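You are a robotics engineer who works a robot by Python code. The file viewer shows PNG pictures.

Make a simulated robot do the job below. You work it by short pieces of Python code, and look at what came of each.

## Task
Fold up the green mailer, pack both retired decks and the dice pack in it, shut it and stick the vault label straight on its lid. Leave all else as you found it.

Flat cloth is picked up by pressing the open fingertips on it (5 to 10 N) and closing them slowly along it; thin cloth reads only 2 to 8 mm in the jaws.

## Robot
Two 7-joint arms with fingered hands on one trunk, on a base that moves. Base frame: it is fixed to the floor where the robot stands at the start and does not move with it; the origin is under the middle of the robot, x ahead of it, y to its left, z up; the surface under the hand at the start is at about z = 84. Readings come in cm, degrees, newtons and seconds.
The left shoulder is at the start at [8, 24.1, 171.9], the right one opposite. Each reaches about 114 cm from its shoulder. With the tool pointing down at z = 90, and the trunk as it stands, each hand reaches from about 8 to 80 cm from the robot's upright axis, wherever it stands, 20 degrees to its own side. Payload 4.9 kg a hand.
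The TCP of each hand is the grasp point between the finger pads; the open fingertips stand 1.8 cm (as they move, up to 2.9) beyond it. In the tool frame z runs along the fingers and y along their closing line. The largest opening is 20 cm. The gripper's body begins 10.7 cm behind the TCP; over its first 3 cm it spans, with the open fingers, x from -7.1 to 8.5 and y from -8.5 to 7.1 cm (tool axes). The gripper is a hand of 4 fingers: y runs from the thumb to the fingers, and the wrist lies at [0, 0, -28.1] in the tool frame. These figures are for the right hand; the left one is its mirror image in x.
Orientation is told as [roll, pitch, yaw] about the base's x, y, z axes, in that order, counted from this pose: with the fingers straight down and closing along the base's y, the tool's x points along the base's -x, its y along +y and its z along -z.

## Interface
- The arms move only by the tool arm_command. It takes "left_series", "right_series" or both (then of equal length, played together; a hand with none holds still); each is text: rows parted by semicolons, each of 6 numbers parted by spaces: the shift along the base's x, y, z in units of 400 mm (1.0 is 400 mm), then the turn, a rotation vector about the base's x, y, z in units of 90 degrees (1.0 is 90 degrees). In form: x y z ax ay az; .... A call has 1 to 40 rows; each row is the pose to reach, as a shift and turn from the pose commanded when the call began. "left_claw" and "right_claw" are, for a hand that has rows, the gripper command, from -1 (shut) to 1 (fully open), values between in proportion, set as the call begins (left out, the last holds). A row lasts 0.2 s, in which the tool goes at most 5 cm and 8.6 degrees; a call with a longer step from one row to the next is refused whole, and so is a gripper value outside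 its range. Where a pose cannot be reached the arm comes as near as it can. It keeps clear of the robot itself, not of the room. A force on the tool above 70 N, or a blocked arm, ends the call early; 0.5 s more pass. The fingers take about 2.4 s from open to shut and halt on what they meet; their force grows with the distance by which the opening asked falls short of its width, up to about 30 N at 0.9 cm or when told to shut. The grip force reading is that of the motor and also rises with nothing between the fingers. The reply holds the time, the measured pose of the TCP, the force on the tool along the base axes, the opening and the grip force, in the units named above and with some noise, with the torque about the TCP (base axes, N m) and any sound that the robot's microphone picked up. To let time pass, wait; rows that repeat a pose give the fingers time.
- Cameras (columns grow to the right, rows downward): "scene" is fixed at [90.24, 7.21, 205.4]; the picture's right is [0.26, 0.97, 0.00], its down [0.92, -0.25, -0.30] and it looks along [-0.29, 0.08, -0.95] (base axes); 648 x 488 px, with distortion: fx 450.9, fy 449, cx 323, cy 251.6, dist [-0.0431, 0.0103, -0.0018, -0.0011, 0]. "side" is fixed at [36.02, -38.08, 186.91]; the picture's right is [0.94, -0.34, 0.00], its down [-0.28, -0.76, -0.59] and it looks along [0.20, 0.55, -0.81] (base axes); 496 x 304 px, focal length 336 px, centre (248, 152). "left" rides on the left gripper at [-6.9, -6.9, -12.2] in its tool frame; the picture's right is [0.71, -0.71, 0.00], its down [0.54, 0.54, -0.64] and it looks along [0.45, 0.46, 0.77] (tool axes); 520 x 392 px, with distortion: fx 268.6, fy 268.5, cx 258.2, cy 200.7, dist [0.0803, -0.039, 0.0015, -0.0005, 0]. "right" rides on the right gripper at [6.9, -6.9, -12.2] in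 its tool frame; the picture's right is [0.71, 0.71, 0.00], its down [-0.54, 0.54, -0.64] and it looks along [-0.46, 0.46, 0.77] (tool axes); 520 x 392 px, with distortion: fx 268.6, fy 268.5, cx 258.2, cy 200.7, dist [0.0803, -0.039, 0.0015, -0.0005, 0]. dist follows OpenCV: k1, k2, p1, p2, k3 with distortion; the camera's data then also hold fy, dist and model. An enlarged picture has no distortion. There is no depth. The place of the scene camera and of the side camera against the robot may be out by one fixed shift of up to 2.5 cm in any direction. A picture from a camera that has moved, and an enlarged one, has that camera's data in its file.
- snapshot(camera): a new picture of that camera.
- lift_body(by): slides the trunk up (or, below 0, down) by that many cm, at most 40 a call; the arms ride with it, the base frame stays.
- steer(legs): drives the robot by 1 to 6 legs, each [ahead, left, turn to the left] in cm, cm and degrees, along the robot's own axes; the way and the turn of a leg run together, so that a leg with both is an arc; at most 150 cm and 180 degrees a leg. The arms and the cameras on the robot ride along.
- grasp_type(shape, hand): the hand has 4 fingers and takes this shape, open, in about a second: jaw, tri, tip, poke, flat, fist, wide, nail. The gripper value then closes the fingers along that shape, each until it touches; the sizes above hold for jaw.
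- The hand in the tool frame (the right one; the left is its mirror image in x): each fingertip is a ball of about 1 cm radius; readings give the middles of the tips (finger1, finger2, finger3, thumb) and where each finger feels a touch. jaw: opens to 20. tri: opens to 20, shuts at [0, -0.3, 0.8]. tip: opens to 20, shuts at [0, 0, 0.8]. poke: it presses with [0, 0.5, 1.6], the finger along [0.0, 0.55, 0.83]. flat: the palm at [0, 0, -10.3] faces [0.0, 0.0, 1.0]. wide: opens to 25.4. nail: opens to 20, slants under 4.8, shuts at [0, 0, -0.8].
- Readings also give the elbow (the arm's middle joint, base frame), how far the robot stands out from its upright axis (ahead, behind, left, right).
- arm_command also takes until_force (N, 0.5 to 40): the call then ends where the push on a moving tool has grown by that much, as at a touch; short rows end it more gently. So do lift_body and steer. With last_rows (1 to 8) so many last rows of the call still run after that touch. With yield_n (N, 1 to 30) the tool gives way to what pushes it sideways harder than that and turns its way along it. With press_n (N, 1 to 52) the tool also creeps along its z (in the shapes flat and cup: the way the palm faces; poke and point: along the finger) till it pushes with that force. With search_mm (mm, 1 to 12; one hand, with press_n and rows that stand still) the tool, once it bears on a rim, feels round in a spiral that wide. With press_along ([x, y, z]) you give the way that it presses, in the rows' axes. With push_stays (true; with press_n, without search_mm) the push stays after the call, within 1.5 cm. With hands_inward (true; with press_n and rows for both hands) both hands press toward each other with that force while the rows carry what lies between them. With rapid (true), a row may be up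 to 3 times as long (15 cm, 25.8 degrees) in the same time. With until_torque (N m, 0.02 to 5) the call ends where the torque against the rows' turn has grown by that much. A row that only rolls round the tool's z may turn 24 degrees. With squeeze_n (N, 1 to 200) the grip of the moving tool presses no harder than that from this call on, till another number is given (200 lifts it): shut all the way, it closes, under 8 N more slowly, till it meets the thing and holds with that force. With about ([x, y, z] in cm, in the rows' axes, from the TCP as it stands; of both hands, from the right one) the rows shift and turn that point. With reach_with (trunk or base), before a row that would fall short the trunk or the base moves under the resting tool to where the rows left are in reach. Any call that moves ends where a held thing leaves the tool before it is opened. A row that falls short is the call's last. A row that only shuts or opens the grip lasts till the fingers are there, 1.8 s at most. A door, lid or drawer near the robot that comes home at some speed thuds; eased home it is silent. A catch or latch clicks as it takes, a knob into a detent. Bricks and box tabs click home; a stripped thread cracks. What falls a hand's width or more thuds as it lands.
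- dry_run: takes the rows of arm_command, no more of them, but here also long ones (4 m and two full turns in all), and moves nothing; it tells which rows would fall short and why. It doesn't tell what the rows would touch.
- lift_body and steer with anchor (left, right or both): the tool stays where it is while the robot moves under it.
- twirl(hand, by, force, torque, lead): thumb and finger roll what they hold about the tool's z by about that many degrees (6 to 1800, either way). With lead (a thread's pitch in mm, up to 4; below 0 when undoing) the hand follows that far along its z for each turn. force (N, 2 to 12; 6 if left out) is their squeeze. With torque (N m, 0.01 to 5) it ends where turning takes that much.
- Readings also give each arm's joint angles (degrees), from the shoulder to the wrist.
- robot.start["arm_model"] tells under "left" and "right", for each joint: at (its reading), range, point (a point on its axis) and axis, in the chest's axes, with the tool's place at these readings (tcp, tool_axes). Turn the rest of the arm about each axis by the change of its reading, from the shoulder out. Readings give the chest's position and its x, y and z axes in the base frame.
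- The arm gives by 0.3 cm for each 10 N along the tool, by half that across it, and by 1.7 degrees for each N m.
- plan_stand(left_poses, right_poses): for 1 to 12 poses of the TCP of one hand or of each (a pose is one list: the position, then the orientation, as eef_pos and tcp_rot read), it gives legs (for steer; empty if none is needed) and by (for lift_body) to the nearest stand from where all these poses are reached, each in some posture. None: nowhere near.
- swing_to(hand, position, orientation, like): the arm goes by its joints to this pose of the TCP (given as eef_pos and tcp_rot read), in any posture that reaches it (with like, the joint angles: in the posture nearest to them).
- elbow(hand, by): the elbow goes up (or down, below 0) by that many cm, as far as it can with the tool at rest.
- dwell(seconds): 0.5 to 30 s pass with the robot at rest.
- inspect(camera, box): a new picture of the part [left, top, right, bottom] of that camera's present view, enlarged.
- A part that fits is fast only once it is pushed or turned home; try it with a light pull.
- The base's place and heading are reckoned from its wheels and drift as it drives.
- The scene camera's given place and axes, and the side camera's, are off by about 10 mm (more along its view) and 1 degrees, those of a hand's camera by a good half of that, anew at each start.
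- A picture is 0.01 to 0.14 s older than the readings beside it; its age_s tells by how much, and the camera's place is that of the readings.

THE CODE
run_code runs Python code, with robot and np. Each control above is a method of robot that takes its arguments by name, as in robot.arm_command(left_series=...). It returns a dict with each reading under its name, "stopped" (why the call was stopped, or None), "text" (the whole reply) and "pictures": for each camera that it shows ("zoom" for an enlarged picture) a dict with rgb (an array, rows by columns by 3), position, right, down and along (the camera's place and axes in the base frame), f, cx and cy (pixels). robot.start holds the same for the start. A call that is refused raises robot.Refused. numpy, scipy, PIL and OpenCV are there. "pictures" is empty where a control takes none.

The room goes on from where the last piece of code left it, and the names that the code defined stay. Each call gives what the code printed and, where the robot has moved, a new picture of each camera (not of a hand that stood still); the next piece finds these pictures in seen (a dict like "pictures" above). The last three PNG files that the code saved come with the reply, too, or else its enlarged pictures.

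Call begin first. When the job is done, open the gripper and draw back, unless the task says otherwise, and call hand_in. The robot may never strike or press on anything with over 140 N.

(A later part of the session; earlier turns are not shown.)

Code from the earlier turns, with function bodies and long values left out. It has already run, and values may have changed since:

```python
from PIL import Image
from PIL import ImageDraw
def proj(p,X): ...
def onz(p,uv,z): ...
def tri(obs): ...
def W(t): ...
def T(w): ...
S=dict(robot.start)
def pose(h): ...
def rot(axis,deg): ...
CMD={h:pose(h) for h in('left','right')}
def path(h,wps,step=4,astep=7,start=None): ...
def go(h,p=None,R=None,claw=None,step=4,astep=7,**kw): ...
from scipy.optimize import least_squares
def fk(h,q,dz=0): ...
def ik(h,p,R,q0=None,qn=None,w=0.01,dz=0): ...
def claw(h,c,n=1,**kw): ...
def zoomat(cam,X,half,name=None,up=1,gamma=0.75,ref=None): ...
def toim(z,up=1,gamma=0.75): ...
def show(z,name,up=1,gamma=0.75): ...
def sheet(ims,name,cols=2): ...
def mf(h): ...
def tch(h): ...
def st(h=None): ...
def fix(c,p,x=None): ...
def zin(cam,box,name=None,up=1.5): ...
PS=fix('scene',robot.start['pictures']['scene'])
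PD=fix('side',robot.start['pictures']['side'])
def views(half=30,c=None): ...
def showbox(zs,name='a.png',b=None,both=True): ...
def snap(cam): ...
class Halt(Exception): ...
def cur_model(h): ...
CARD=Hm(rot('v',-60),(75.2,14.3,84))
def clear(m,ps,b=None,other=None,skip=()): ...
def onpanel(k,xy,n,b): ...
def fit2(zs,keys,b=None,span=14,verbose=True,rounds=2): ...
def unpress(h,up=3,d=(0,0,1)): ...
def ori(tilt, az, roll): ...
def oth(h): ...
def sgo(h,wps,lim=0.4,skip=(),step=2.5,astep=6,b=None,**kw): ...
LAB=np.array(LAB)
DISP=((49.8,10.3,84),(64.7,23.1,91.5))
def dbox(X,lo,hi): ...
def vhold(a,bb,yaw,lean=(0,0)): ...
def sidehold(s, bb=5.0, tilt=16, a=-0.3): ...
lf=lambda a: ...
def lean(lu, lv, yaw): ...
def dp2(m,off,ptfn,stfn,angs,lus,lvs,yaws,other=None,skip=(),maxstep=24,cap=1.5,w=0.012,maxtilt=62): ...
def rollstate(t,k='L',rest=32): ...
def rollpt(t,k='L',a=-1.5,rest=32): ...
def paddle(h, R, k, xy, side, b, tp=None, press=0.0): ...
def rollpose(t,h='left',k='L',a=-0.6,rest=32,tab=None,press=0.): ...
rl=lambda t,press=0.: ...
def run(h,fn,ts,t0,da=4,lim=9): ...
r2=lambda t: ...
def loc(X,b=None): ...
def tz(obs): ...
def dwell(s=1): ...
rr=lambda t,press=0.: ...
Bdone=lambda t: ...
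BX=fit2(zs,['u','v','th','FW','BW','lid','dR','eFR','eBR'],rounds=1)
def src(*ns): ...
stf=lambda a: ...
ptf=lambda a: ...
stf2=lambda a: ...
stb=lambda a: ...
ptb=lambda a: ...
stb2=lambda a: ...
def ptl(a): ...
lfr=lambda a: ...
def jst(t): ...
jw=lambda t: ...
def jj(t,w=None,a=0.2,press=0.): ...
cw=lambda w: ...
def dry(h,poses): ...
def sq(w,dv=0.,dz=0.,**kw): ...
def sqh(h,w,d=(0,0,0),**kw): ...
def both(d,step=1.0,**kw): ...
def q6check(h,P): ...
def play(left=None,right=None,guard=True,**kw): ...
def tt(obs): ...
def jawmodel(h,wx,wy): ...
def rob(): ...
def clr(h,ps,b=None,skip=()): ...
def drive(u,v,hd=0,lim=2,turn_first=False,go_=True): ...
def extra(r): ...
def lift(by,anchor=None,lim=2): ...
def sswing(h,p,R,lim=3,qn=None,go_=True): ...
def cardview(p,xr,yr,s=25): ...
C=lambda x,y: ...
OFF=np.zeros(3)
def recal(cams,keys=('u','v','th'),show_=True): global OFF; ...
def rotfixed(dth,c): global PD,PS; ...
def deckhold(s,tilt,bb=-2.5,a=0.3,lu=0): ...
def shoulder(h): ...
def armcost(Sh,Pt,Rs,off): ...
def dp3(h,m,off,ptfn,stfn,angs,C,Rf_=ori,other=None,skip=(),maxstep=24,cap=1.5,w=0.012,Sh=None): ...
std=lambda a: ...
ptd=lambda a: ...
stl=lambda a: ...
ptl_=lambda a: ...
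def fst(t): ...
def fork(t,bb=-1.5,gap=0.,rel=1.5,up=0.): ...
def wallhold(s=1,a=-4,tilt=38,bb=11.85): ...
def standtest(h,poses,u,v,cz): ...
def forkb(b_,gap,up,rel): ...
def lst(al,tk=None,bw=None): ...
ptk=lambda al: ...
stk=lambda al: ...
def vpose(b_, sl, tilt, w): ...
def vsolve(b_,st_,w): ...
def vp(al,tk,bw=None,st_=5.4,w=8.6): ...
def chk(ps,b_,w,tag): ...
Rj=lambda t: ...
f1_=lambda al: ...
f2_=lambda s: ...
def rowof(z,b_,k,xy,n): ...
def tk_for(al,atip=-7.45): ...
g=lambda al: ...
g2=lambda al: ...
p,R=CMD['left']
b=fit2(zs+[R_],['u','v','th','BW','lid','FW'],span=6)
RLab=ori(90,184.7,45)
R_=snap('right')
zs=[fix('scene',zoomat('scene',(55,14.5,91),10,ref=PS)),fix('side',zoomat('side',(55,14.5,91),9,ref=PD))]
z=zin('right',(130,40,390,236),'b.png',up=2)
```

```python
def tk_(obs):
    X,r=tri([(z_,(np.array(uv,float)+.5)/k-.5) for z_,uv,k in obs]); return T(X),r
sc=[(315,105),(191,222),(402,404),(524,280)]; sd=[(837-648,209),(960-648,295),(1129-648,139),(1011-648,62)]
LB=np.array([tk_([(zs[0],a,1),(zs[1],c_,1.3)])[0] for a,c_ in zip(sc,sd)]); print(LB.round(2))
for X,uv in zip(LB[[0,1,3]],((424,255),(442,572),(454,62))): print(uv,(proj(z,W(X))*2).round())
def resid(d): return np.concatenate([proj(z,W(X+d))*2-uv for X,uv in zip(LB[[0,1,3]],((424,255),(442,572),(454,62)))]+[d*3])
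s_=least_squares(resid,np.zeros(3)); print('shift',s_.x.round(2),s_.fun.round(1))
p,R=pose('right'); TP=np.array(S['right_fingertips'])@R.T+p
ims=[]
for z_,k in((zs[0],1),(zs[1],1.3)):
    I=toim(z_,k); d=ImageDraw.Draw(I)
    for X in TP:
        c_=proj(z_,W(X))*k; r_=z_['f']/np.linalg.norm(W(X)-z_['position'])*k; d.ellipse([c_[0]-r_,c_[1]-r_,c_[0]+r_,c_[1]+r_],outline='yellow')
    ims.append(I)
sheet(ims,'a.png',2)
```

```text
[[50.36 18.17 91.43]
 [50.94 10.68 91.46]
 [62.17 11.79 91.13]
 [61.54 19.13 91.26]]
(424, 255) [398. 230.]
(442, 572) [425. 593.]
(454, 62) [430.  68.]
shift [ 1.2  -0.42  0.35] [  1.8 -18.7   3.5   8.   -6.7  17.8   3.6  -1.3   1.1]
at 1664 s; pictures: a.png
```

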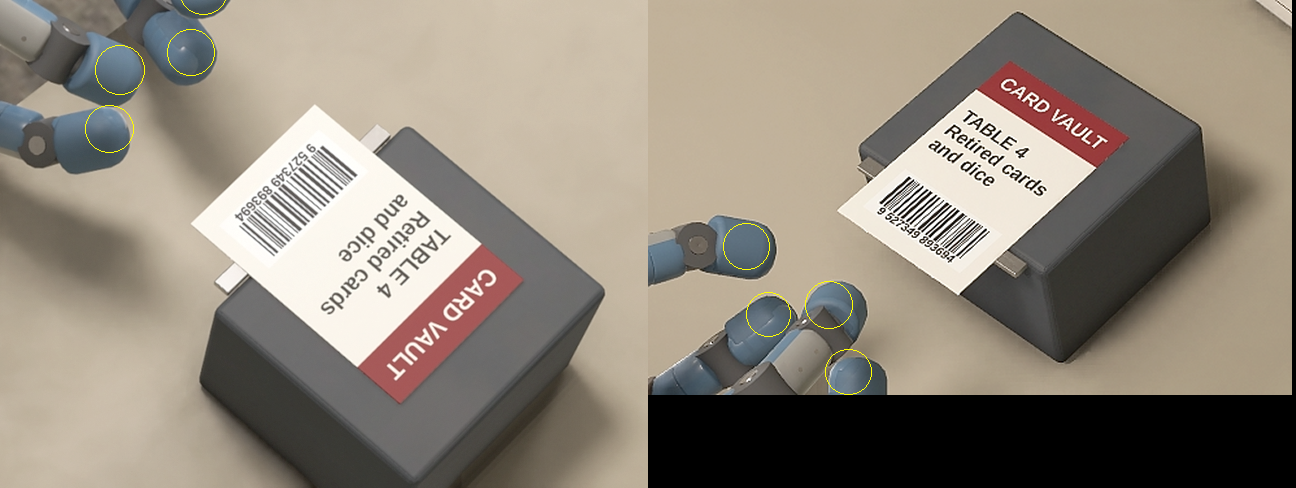

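```python
LC=(LB[0]+LB[1])/2; ax=((LB[2]+LB[3])-(LB[0]+LB[1]))[:2]; ang=np.degrees(np.arctan2(ax[1],ax[0])); print(LC,ang)
ex=np.array([np.cos(np.radians(ang)),np.sin(np.radians(ang)),0])
RLab=ori(90,180+ang,45)
def labpose(depth,z=91.4): return (np.r_[(LC+ex*(depth-0.9))[:2],z],RLab)
go('right',*labpose(-2.0),step=1); dwell(.6); st('right')
z=zin('right',(150,60,370,280))
p,R=pose('right'); TP=np.array(S['right_fingertips'])@R.T+p
I=toim(z,2); d=ImageDraw.Draw(I)
for X in TP:
    c_=proj(z,W(X))*2; r_=z['f']/np.linalg.norm(W(X)-z['position'])*2; d.ellipse([c_[0]-r_,c_[1]-r_,c_[0]+r_,c_[1]+r_],outline='yellow')
for X in LB:
    c_=proj(z,W(X))*2; d.ellipse([c_[0]-4,c_[1]-4,c_[0]+4,c_[1]+4],outline='red')
I.save('a.png')
```

```text
[50.65 14.43 91.45] 5.24786949195284
R p [47.95 14.13 91.32] rpy [ 90.3  45.1 -84.6] F [ 0.42  0.01 -0.2 ] w 4.95 gf 0.1 elb [-14.   2. 114.] q [-11   2  -6  62  24  29  24]
at 1666 s; pictures: scene, right, side, a.png
```

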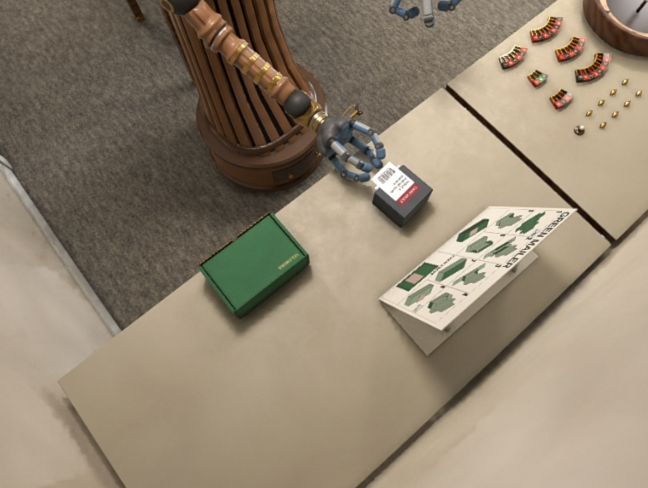

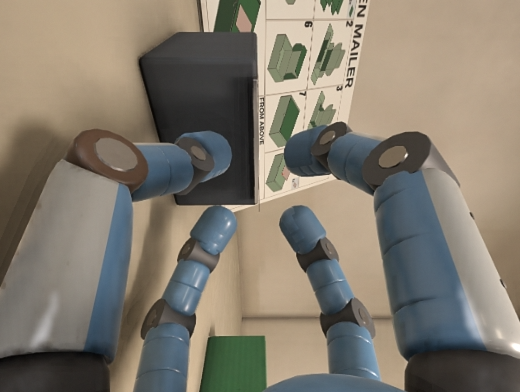

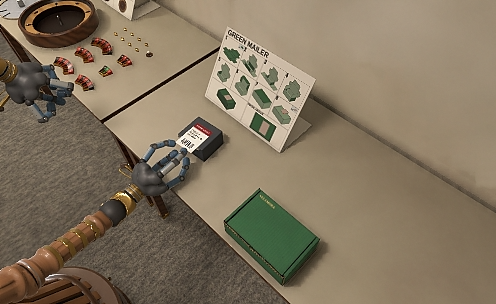

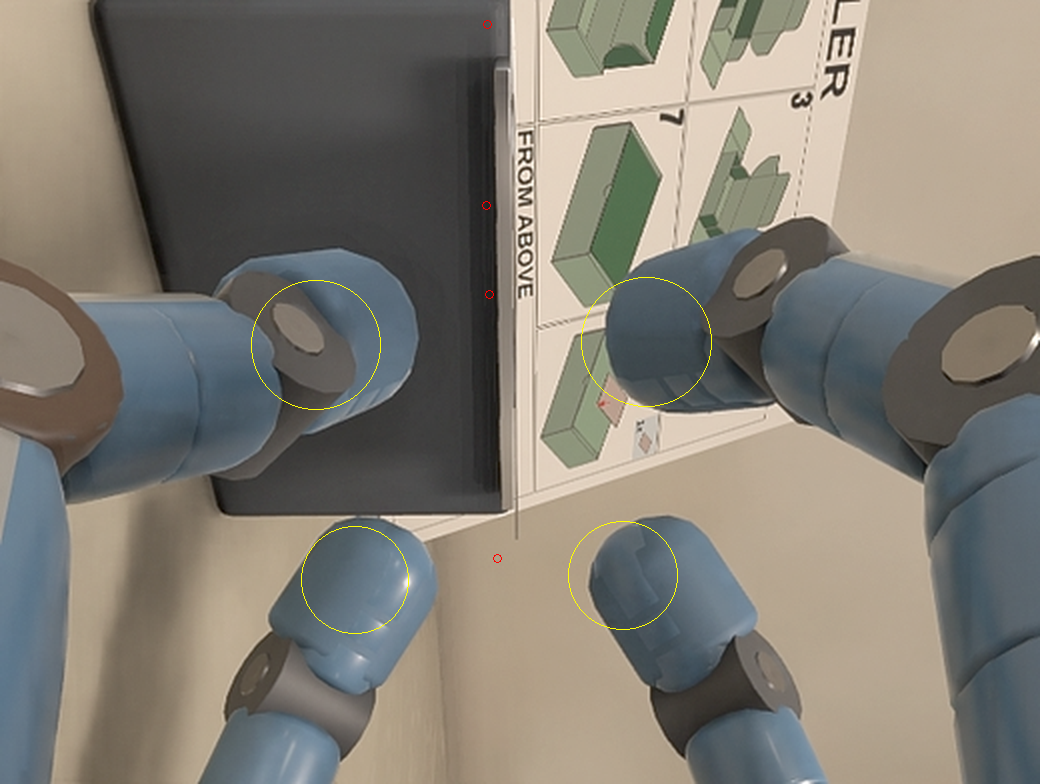

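```python
claw('right',cw(2.6),n=2)
go('right',*labpose(0.85,91.45),step=0.4,until_force=2); dwell(.6); st('right')
zs=[fix('scene',zoomat('scene',(54,14.5,91),10,ref=PS)),fix('side',zoomat('side',(54,14.5,91),9,ref=PD))]; z=zin('right',(170,100,350,240))
sheet([toim(zs[0],1),toim(zs[1],1.3),toim(z,1.25)],'a.png',2)
```

```text
R p [50.76 14.53 91.55] rpy [ 90.3  45.1 -84.6] F [ 0.16  0.15 -0.21] w 2.53 gf 0.1 elb [-11.   2. 114.] q [-11   5  -6  57  24  30  25]
at 1671 s; pictures: scene, right, side, a.png
```

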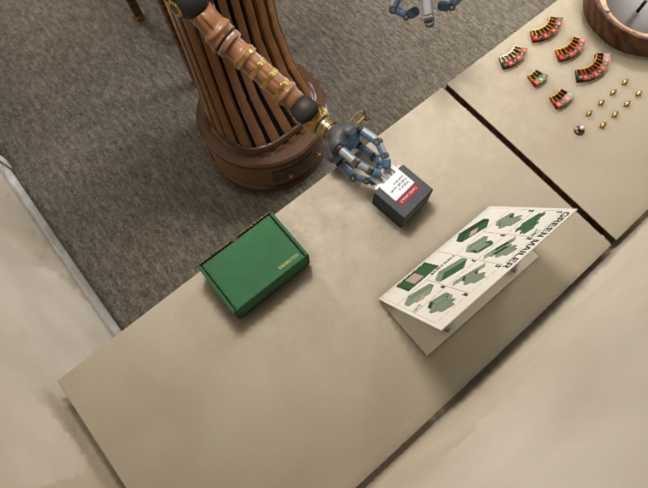

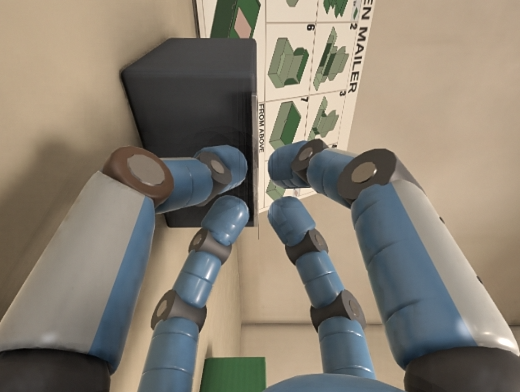

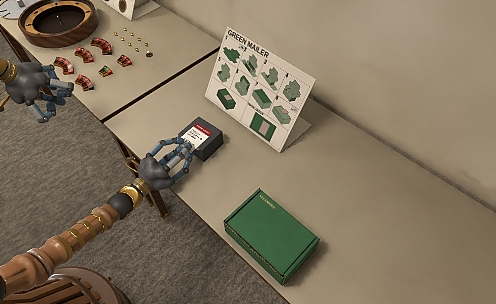

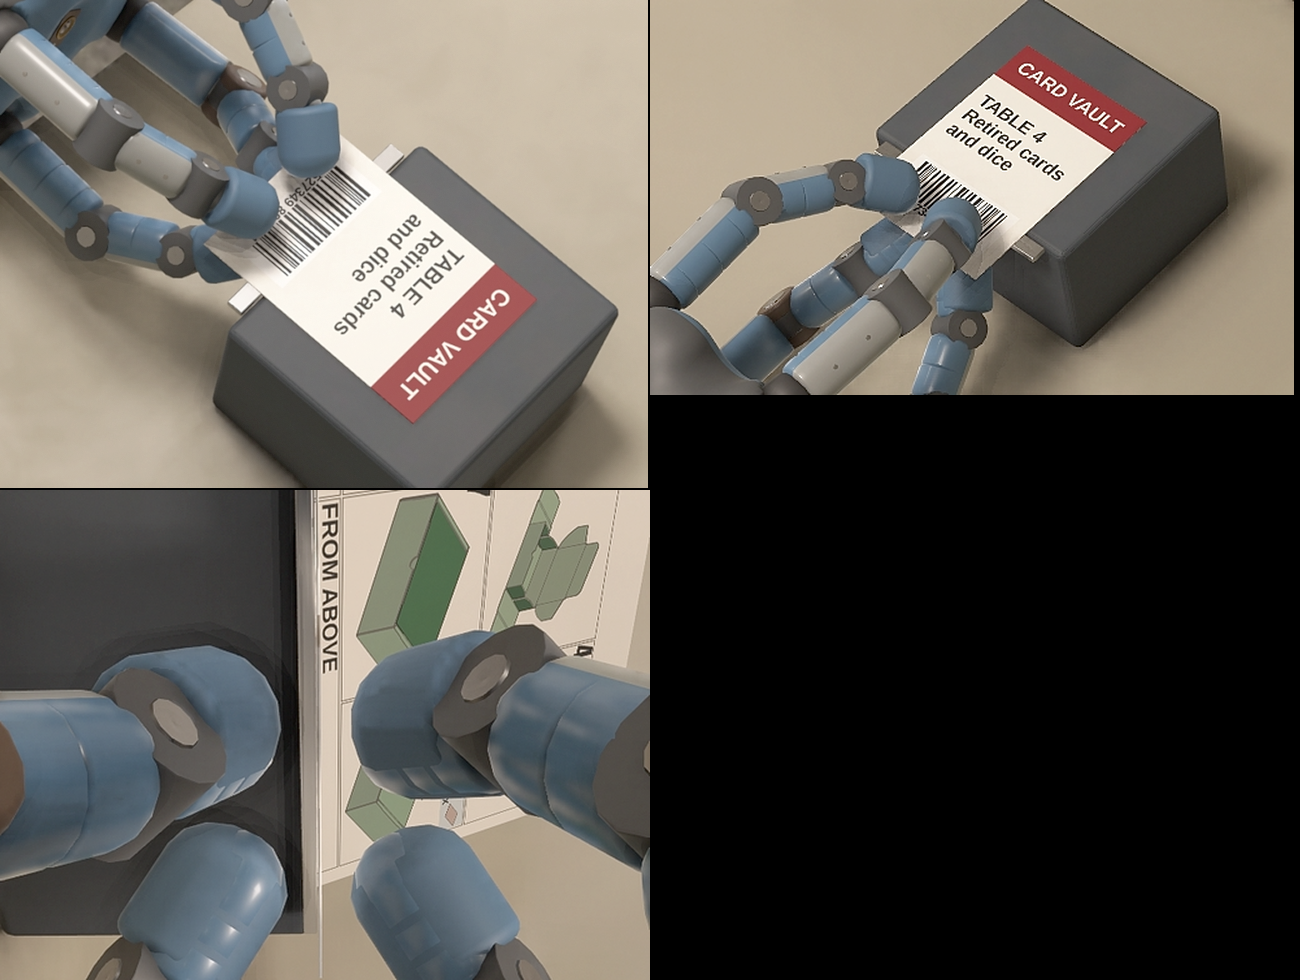

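```python
claw('right',-1,n=6,squeeze_n=12); dwell(.8); st('right'); print(S['right_fingertips'])
p,R=CMD['right']
for d in(0.3,0.6,1.0):
    try: go('right',p-ex*d+[0,0,0.1*d],step=0.15,until_force=5)
    except Halt as e: print(e); break
    dwell(.6); print(d,mf('right').round(1),S['right_gripper_width'],tch('right'))
zs=[fix('scene',zoomat('scene',(54,14.5,91),10,ref=PS)),fix('side',zoomat('side',(54,14.5,91),9,ref=PD))]; z=zin('right',(170,60,350,240))
sheet([toim(zs[0],1),toim(zs[1],1.3),toim(z,1.25)],'a.png',2)
```

```text
R p [50.8  14.59 91.55] rpy [ 90.3  45.1 -84.5] F [ 1.27  1.45 -0.25] w 0.02 gf 12.3 elb [-11.   2. 114.] q [-11   5  -6  57  24  30  25] {'f1': [51.53, 15.15, 91.91], 'f2': [51.67, 14.22, 91.97], 'f3': [51.76, 14.25, 91.23], 'th': [51.6, 15.07, 91.24]}
[[1.05, -0.05, 0.78], [-0.03, 1.13, 0.82], [-1.07, 0.07, 0.86], [0.04, -1.02, 0.89]]
0.3 [-0.3  0.4  0.2] 0.08 {'f1': [51.26, 15.07, 91.94], 'f2': [51.43, 14.05, 91.88], 'f3': [51.44, 14.1, 91.26], 'th': [51.34, 14.85, 91.3]}
0.6 [ 0.2 -0.1 -0.3] 0.08 {'f1': [50.95, 14.88, 91.85], 'f2': [51.09, 13.92, 91.95], 'f3': [51.09, 14.05, 91.22], 'th': [50.95, 14.78, 91.36]}
1.0 [0.1 0.2 0.3] 0.12 {'f1': [50.43, 14.89, 91.91], 'f2': [50.49, 14.05, 92.0], 'f3': [50.49, 14.08, 91.22], 'th': [50.39, 14.76, 91.35]}
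at 1678 s; pictures: scene, right, side, a.png
```

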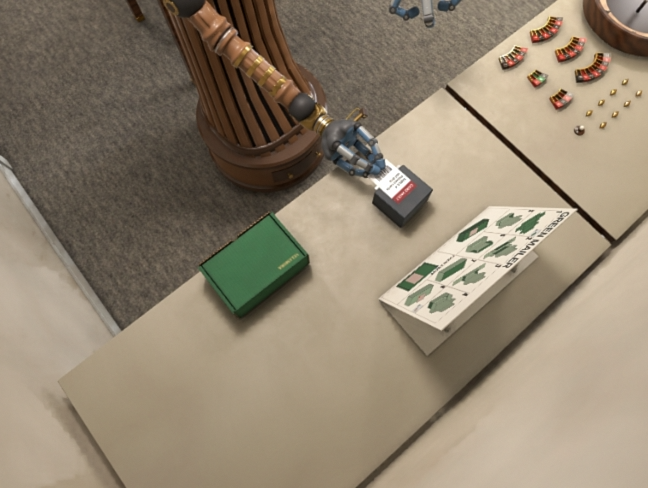

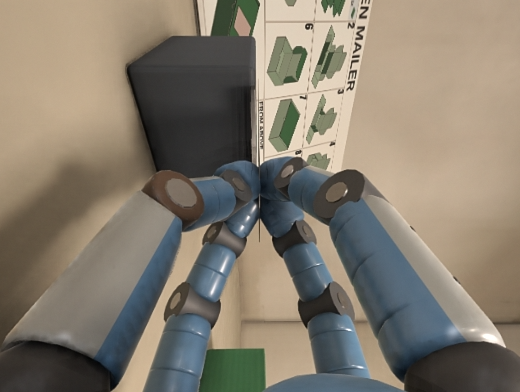

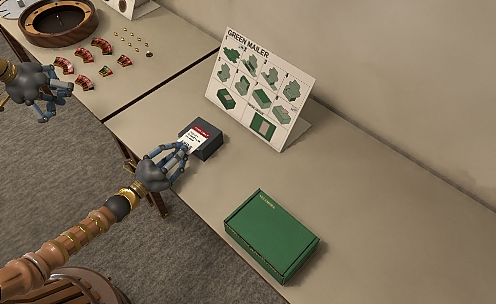

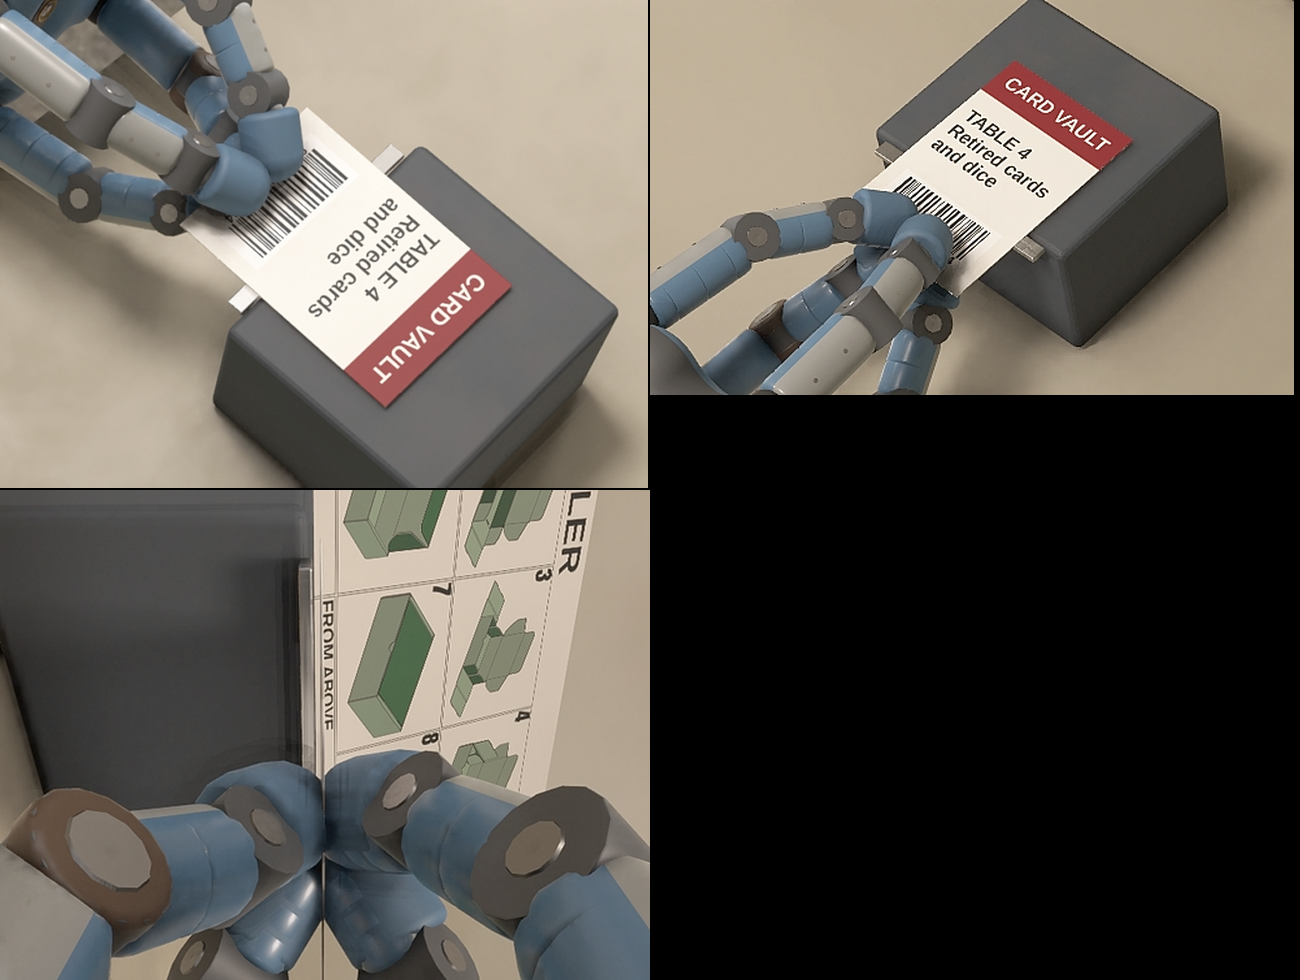

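```python
p,R=CMD['right']
go('right',p-ex*1.5+[0,0,1.5],step=0.4); go('right',p-ex*3+[0,0,7],step=0.8); dwell(1); st('right')
c0=pose('right')[0]+ex*5
zs=[fix('scene',zoomat('scene',c0,9,ref=PS)),fix('side',zoomat('side',c0,8,ref=PD))]; z=zin('right',(150,20,370,260))
sheet([toim(zs[0],1),toim(zs[1],1.3),toim(z,1.25)],'a.png',2)
```

```text
R p [46.67 14.11 98.63] rpy [ 90.4  45.1 -84.5] F [-0.3   0.09 -0.12] w 0.13 gf 11.6 elb [-19.   1. 113.] q [-10  -5  -7  80  35  19  11] {'f1': [47.44, 14.61, 99.11], 'f2': [47.51, 13.7, 99.04], 'th': [47.43, 14.59, 98.44]}
at 1683 s; pictures: scene, right, side, a.png
```

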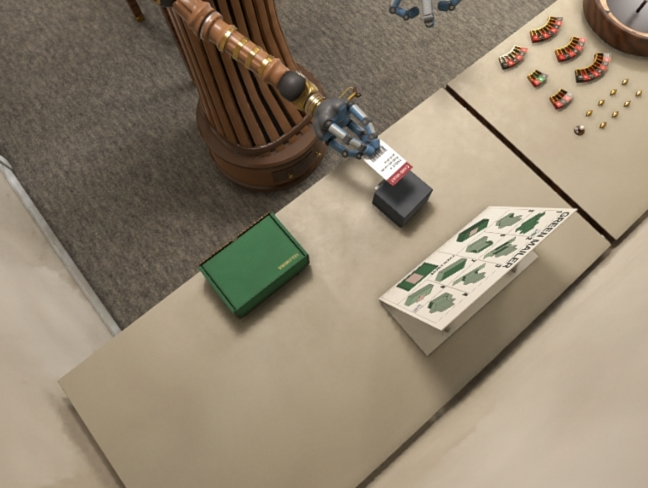

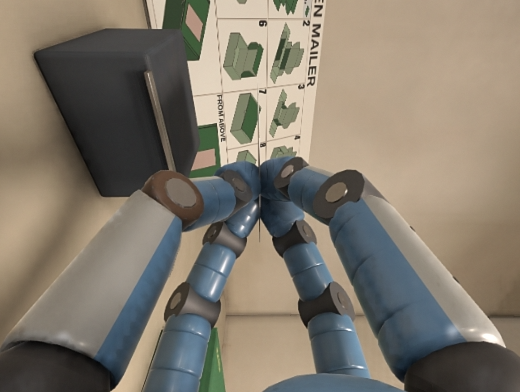

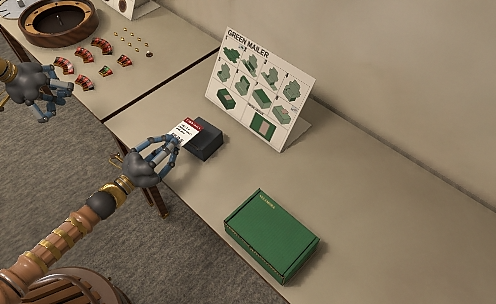

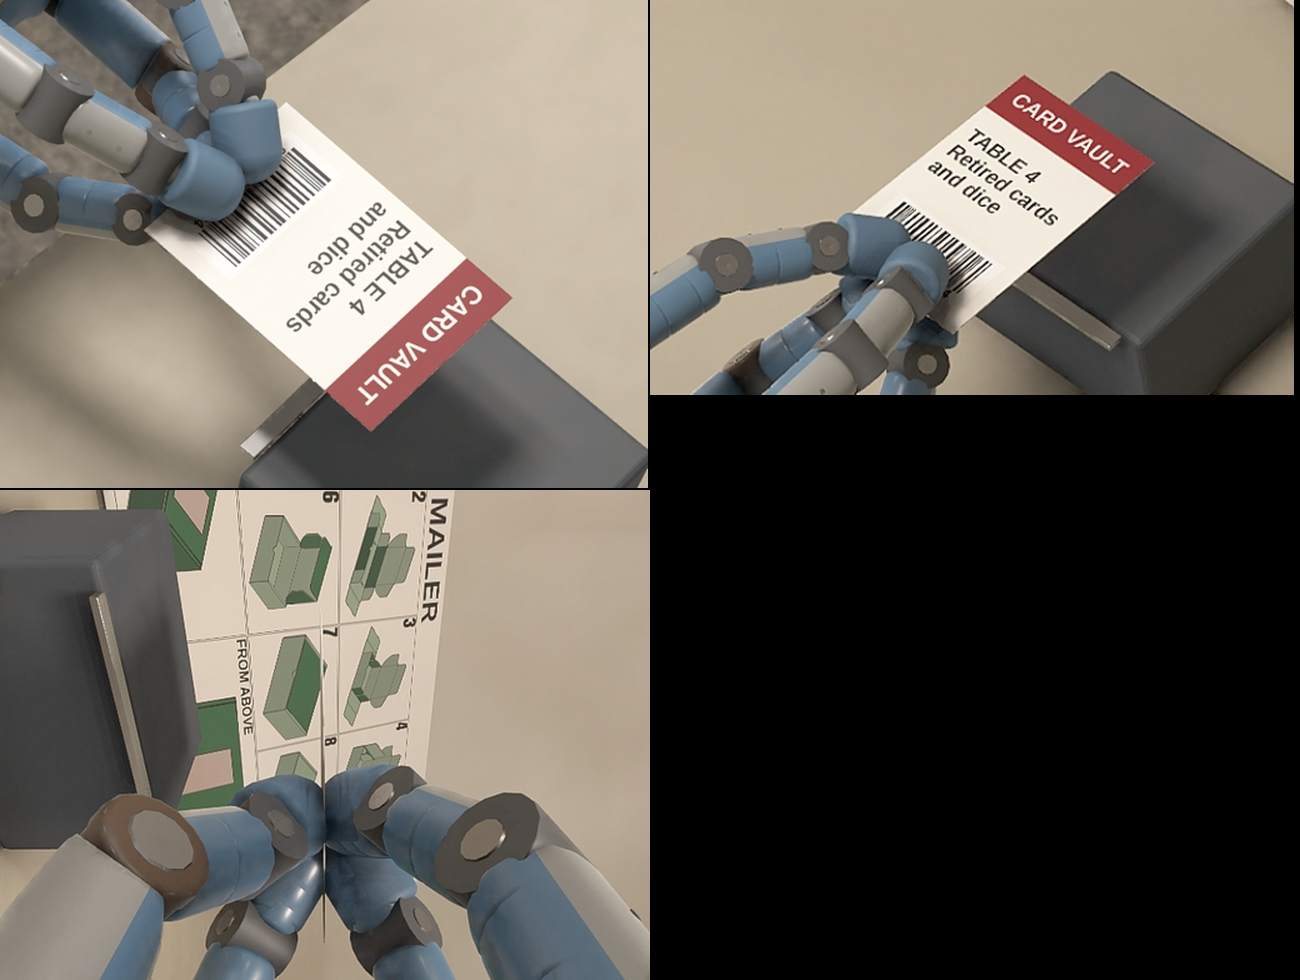

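```python
FRc,r1=tk_([(zs[0],(371,431),1),(zs[1],(504,162),1.3)]); FLc,r2=tk_([(zs[0],(512,298),1),(zs[1],(374,74),1.3)]); NRc,r3=tk_([(zs[0],(146,229),1),(zs[1],(300,332),1.3)])
zl=np.mean([FRc[2],FLc[2],NRc[2]]); print(FRc.round(2),FLc.round(2),NRc.round(2),r1,r2,r3)
Q=T(onz(zs[0],np.array([(286,102),(146,229),(371,431),(512,298)],float),zl)); print(Q.round(2),np.linalg.norm(Q-np.roll(Q,1,0),axis=1).round(2))
p,R=pose('right'); LH=(Q-p)@R; print(LH.round(2))
axl=(Q[2]+Q[3]-Q[0]-Q[1]); print('label heading',np.degrees(np.arctan2(axl[1],axl[0])),'hand heading',np.degrees(np.arctan2(R[1,2],R[0,2])))
lift(6,lim=1)
GAM=19
P_=path('right',[(np.array([44,14,102.5]),ori(90-GAM,180+BX['th'],45))],1,3)
if dry('right',P_): play(right=P_)
st('right')
c=rob(); drive(-25,c[1]+(-29-14),0,lim=1.5); st()
```

```text
[58.02 10.9  98.4 ] [57.56 18.33 98.42] [46.81 10.27 98.48] [0.05 0.05] [0.05 0.05] [0.01 0.01]
[[46.31 17.71 98.43]
 [46.79 10.3  98.43]
 [58.01 10.93 98.43]
 [57.54 18.38 98.43]] [11.24  7.43 11.24  7.47]
[[ 2.41 -2.7  -0.03]
 [-2.83  2.56 -0.22]
 [-3.14  2.8  11.01]
 [ 2.13 -2.49 11.21]]
label heading 3.335228654043154 hand heading 5.216661771358133
chest 164.22 []
R p [ 43.88  13.92 102.6 ] rpy [  63.9   42.  -109.5] F [ 0.67  0.02 -0.5 ] w 0.08 gf 11.6 elb [-22.   2. 119.] q [  4  -8 -22  93 126  23 -80] {'f1': [44.83, 14.26, 102.81], 'f2': [44.86, 13.43, 102.95], 'th': [44.56, 14.11, 102.11]}
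drive clearance (7.7, 'oL', 'f3m', 'right') [[2.2, -43.0, 0.0], [0.0, 0.0, 0.4]]
at [-24.92 -17.22   0.2 ] []
L p [ 33.14   9.06 111.01] rpy [  18.4   17.3 -132. ] F [0.27 0.1  0.  ] w 0.01 gf 0.0 elb [-17.   7. 120.] q [  1  -5   2 126   2 -95 -48] 
R p [ 46.17 -27.16 102.65] rpy [  63.9   42.2 -109.1] F [-0.02  0.67 -0.1 ] w 0.0 gf 12.3 elb [-19. -40. 120.] q [  4  -8 -22  93 126  23 -80] {'f1': [47.19, -26.88, 102.83], 'f2': [47.08, -27.63, 102.97], 'th': [46.79, -27.0, 102.22]}
at 1689 s; pictures: scene, right, left, side
```

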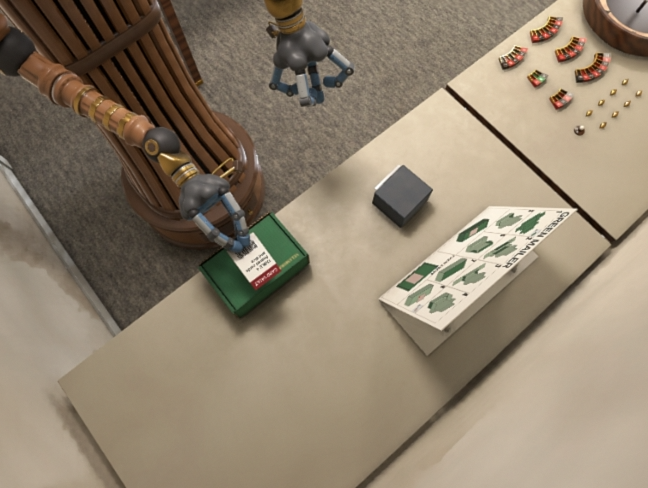

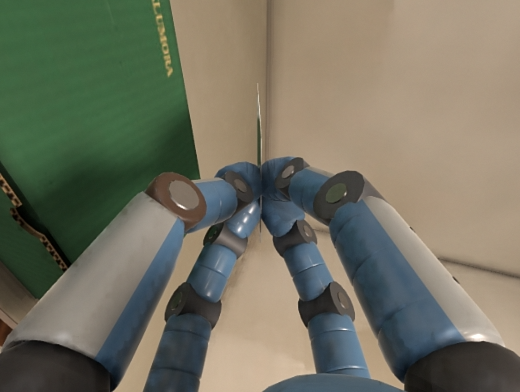

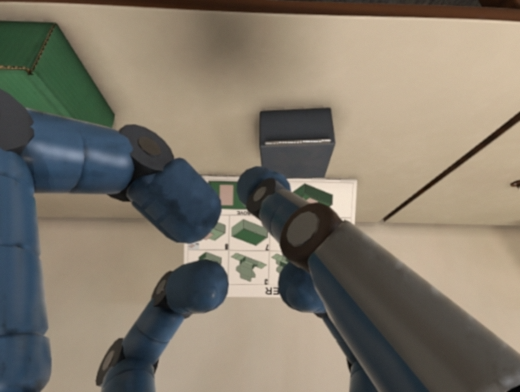

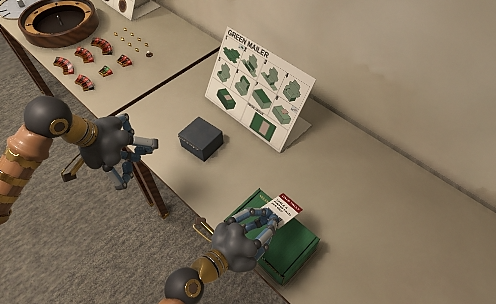

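```python
def labnow():
    p,R=pose('right'); return LH@R.T+p
def labtarget(zz=92.28):
    X=np.array([onpanel('base',(a,-1.95+b_),0,BX) for a,b_ in((-5.62,3.73),(-5.62,-3.73),(5.62,-3.73),(5.62,3.73))]); X[:,2]=zz; return X
def lview(half=11,c=None,L=None,name='a.png'):
    c=c if c is not None else labtarget().mean(0)+[0,0,2]
    zs=[fix('scene',zoomat('scene',c,half,ref=PS)),fix('side',zoomat('side',c,half*.85,ref=PD))]; ims=[]
    for z_,k in((zs[0],1),(zs[1],1.3)):
        I=toim(z_,k); d=ImageDraw.Draw(I)
        for X,col in((labnow() if L is None else L,'cyan'),(labtarget(),'yellow')):
            for x in X:
                c_=(proj(z_,W(x))+.5)*k-.5; d.ellipse([c_[0]-3,c_[1]-3,c_[0]+3,c_[1]+3],outline=col)
        ims.append(I)
    sheet(ims,name,2); return zs
zs=views(17,c=(48,-27,92)); b=fit2(zs,['u','v','th'],rounds=3); BX.update(b)
zs=lview(13,c=(50,-28,96))
```

```text
fit {'u': 48.4, 'v': -27.2, 'th': -1.4} inl 0.86
at 1689 s; pictures: a.png
```

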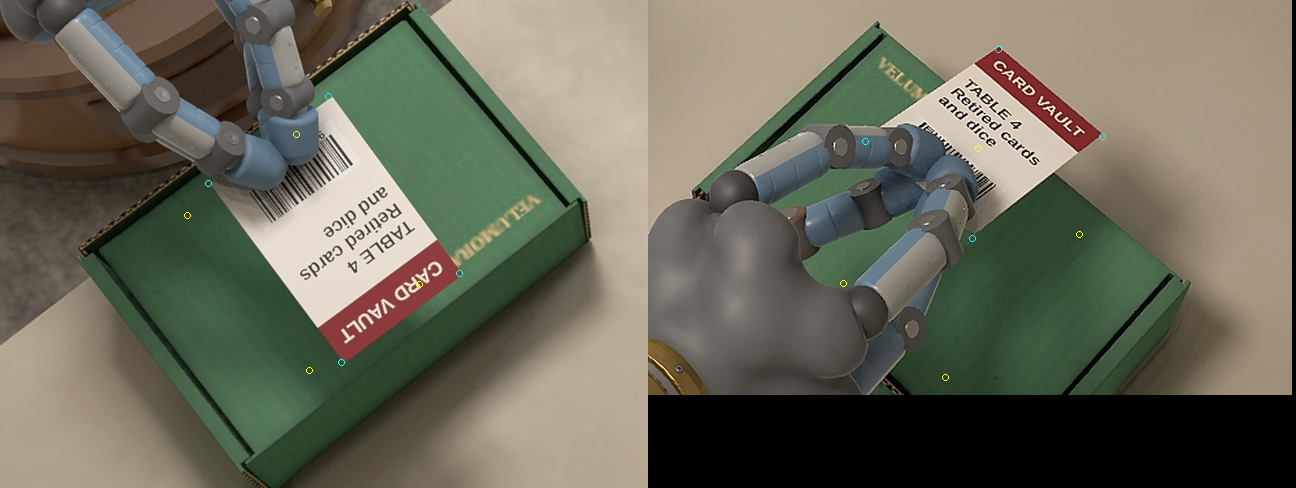

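```python
def labframe(L):
    x=L[2]+L[3]-L[0]-L[1]; x/=np.linalg.norm(x); y=L[0]+L[3]-L[1]-L[2]; y-=x*(x@y); y/=np.linalg.norm(y)
    return (L[2]+L[3])/2,np.stack([x,y,np.cross(x,y)],1)
DC=np.zeros(3); DTH=0.
def placepose(h_,gam=GAM):
    o_,Rl=labframe(LH); Tg=labtarget(); Rw=rot('z',BX['th']+DTH)@rot('v',gam)
    if Rw[2,0]>0: Rw=rot('z',BX['th']+DTH)@rot('v',-gam)
    R=Rw@Rl.T; return ((Tg[2]+Tg[3])/2+[0,0,h_]+DC-R@o_,R)
p,R=placepose(1.2); print(p,R[:,2])
print({k:v for k,v in clear(cur_model('right'),placepose(0),BX).items() if v[0]<2})
sgo('right',[(p+[0,0,3],R),(p,R)],step=1,astep=3); dwell(.8); st('right')
zs=lview(10)
```

```text
[ 43.52 -28.89  97.29] [ 0.95  0.01 -0.32]
{'FW': (1.4, 'f3m'), 'lid': (1.4, 'f3m'), 'tuck': (1.4, 'f3m')}
R p [ 43.33 -28.93  97.32] rpy [  63.9   42.5 -107.6] F [ 0.15 -0.22  0.09] w 0.09 gf 12.2 elb [-21. -39. 120.] q [  8 -11 -22  88 112  14 -67] {'f1': [44.28, -28.53, 97.55], 'f2': [44.29, -29.33, 97.57], 'th': [43.99, -28.64, 96.83]}
at 1692 s; pictures: scene, right, side, a.png
```

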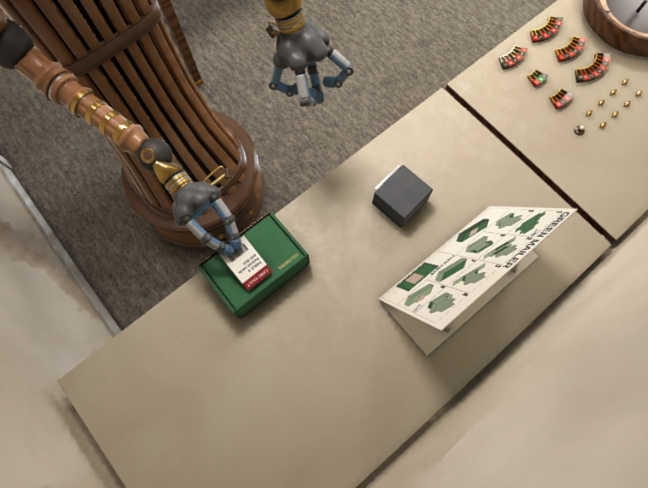

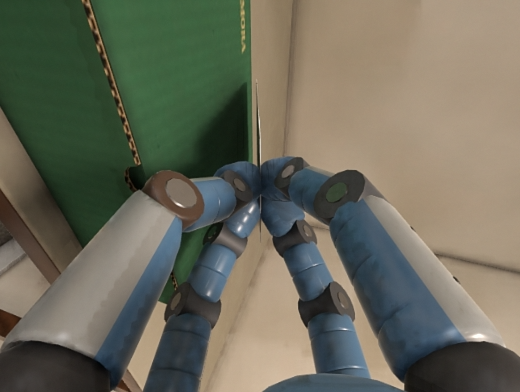

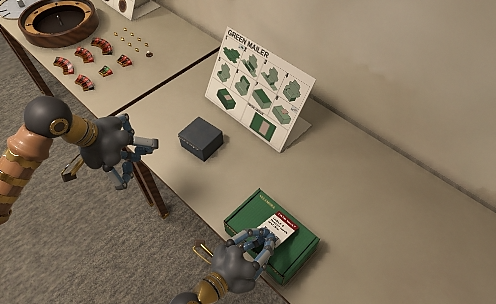

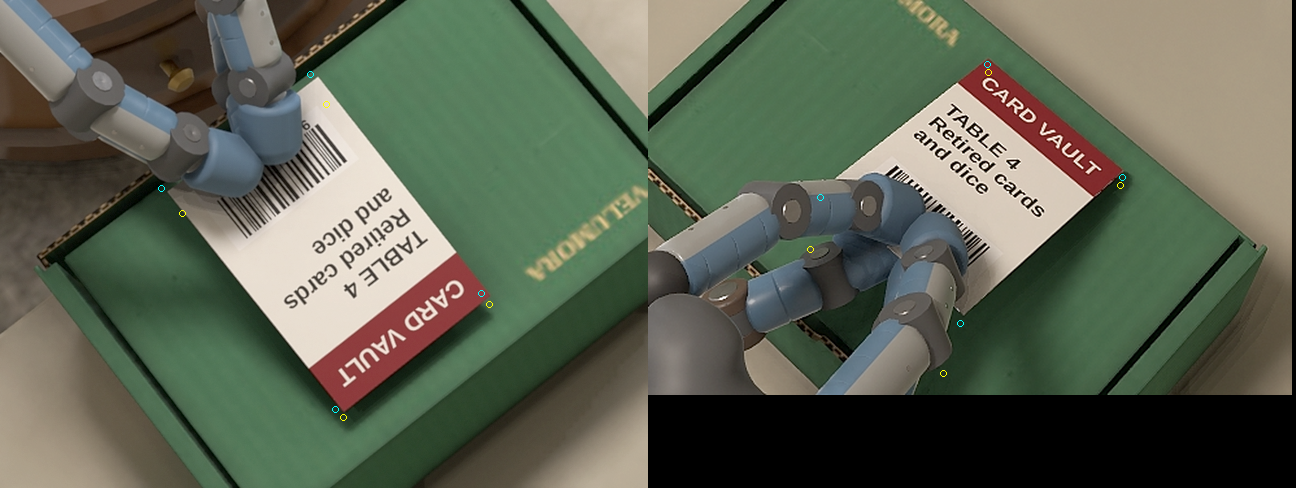

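```python
st('right'); st('left'); print(rob()); print(labnow().round(2)); print(labtarget().round(2))
lview(10)
```

```text
R p [ 43.33 -28.93  97.32] rpy [  63.9   42.5 -107.6] F [ 0.15 -0.22  0.09] w 0.09 gf 12.2 elb [-21. -39. 120.] q [  8 -11 -22  88 112  14 -67] {'f1': [44.28, -28.53, 97.55], 'f2': [44.29, -29.33, 97.57], 'th': [43.99, -28.64, 96.83]}
L p [ 33.15   9.04 111.02] rpy [  18.4   17.3 -132. ] F [-0.31 -0.22 -0.03] w 0.01 gf 0.0 elb [-17.   7. 120.] q [  1  -5   2 126   2 -95 -48] 
[-24.93 -17.22   0.2 ]
[[ 43.21 -25.32  97.17]
 [ 43.1  -32.74  97.17]
 [ 53.71 -33.    93.48]
 [ 53.82 -25.53  93.47]]
[[ 42.81 -25.25  92.28]
 [ 42.64 -32.71  92.28]
 [ 53.87 -32.97  92.28]
 [ 54.05 -25.51  92.28]]
at 1692 s; pictures: a.png
```

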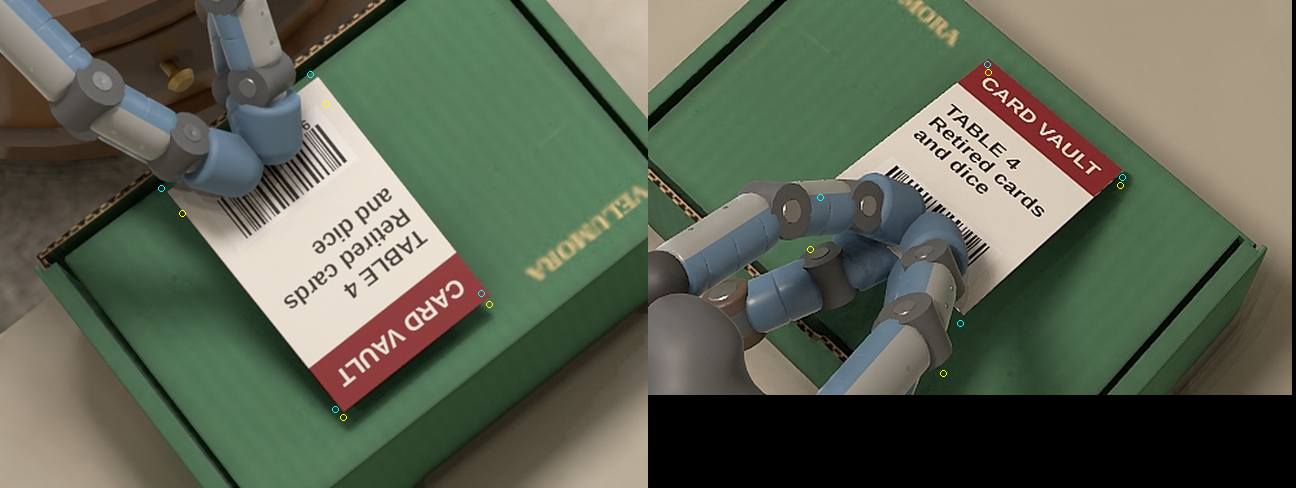

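```python
print(CARD)
z=robot.snapshot(camera='side')['pictures']['side']; s_=robot.snapshot(camera='scene')['pictures']['scene']
c=CARD[0]+CARD[1]@np.array([15,0,0]) if isinstance(CARD,tuple) else None
print(c)
Image.fromarray(np.asarray(s_['rgb']).astype(np.uint8)).resize((1296,976),Image.BICUBIC).save('s.png')
Image.fromarray(np.asarray(z['rgb']).astype(np.uint8)).resize((992,608),Image.BICUBIC).save('d.png')
```

```text
[[ 0.5   0.   -0.87 75.2 ]
 [ 0.    1.    0.   14.3 ]
 [ 0.87  0.    0.5  84.  ]
 [ 0.    0.    0.    1.  ]]
None
at 1692 s; pictures: s.png, d.png
```

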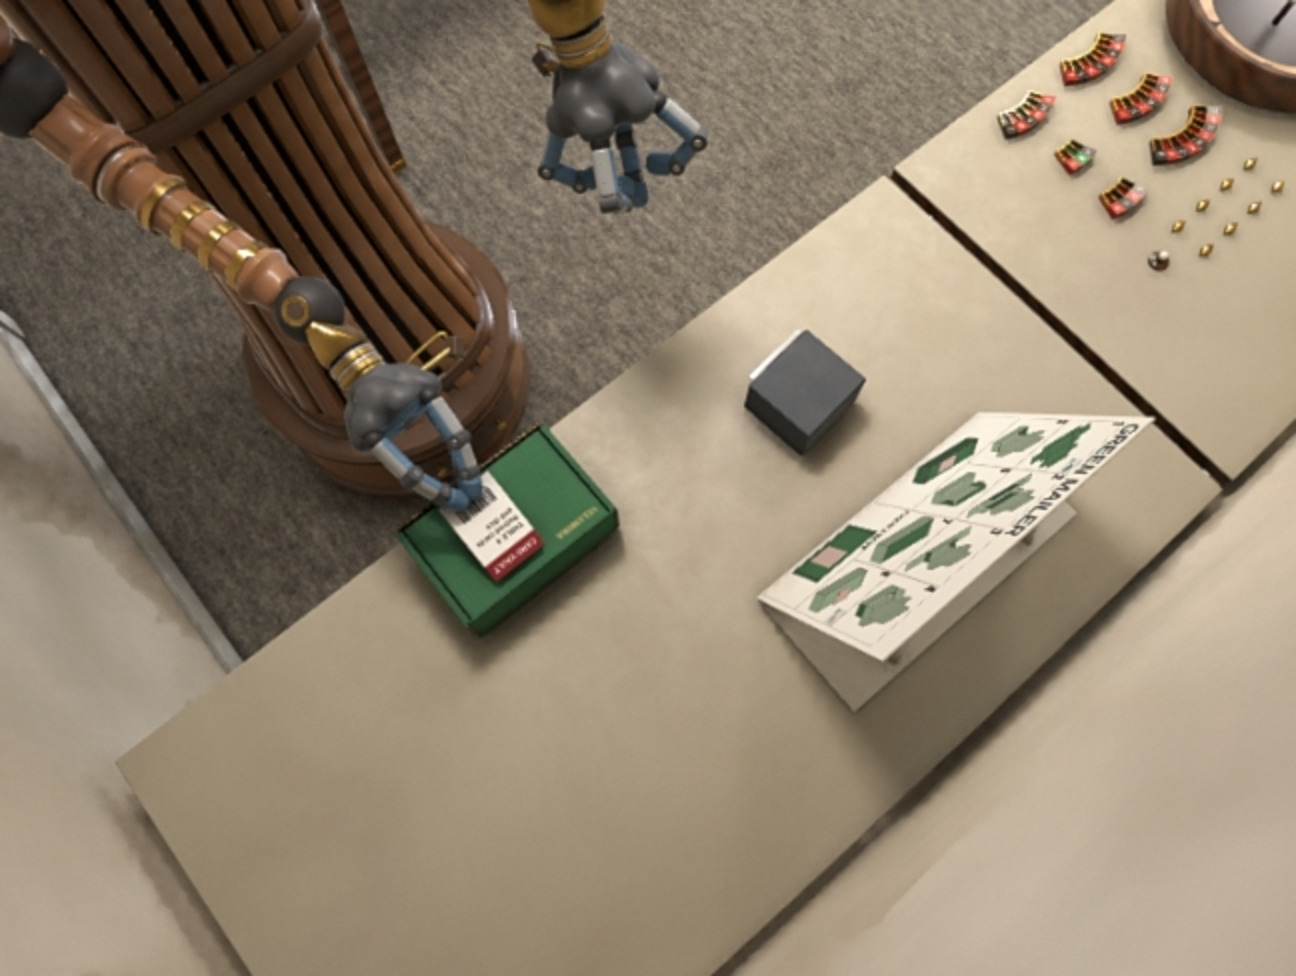

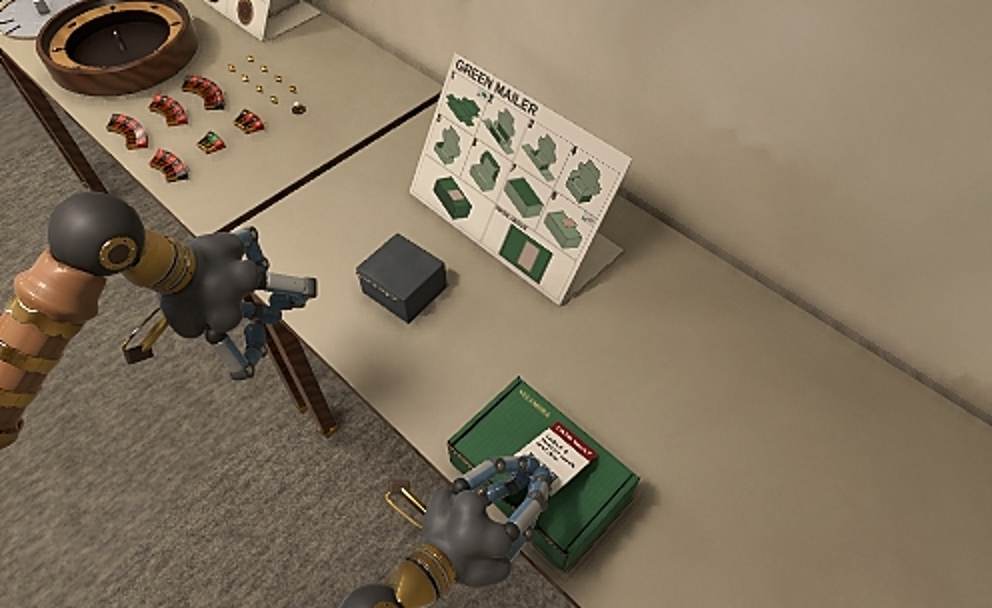

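```python
z1=robot.inspect(camera='side',box=[200,90,310,160])['pictures']['zoom']; show(z1,'a.png',2,0.9)
z2=robot.inspect(camera='scene',box=[355,150,450,235])['pictures']['zoom']; show(z2,'b.png',1.3,0.9)
z3=robot.inspect(camera='scene',box=[370,235,480,335])['pictures']['zoom']; show(z3,'c.png',1.5,0.9)
```

```text
at 1692 s; pictures: a.png, b.png, c.png
```

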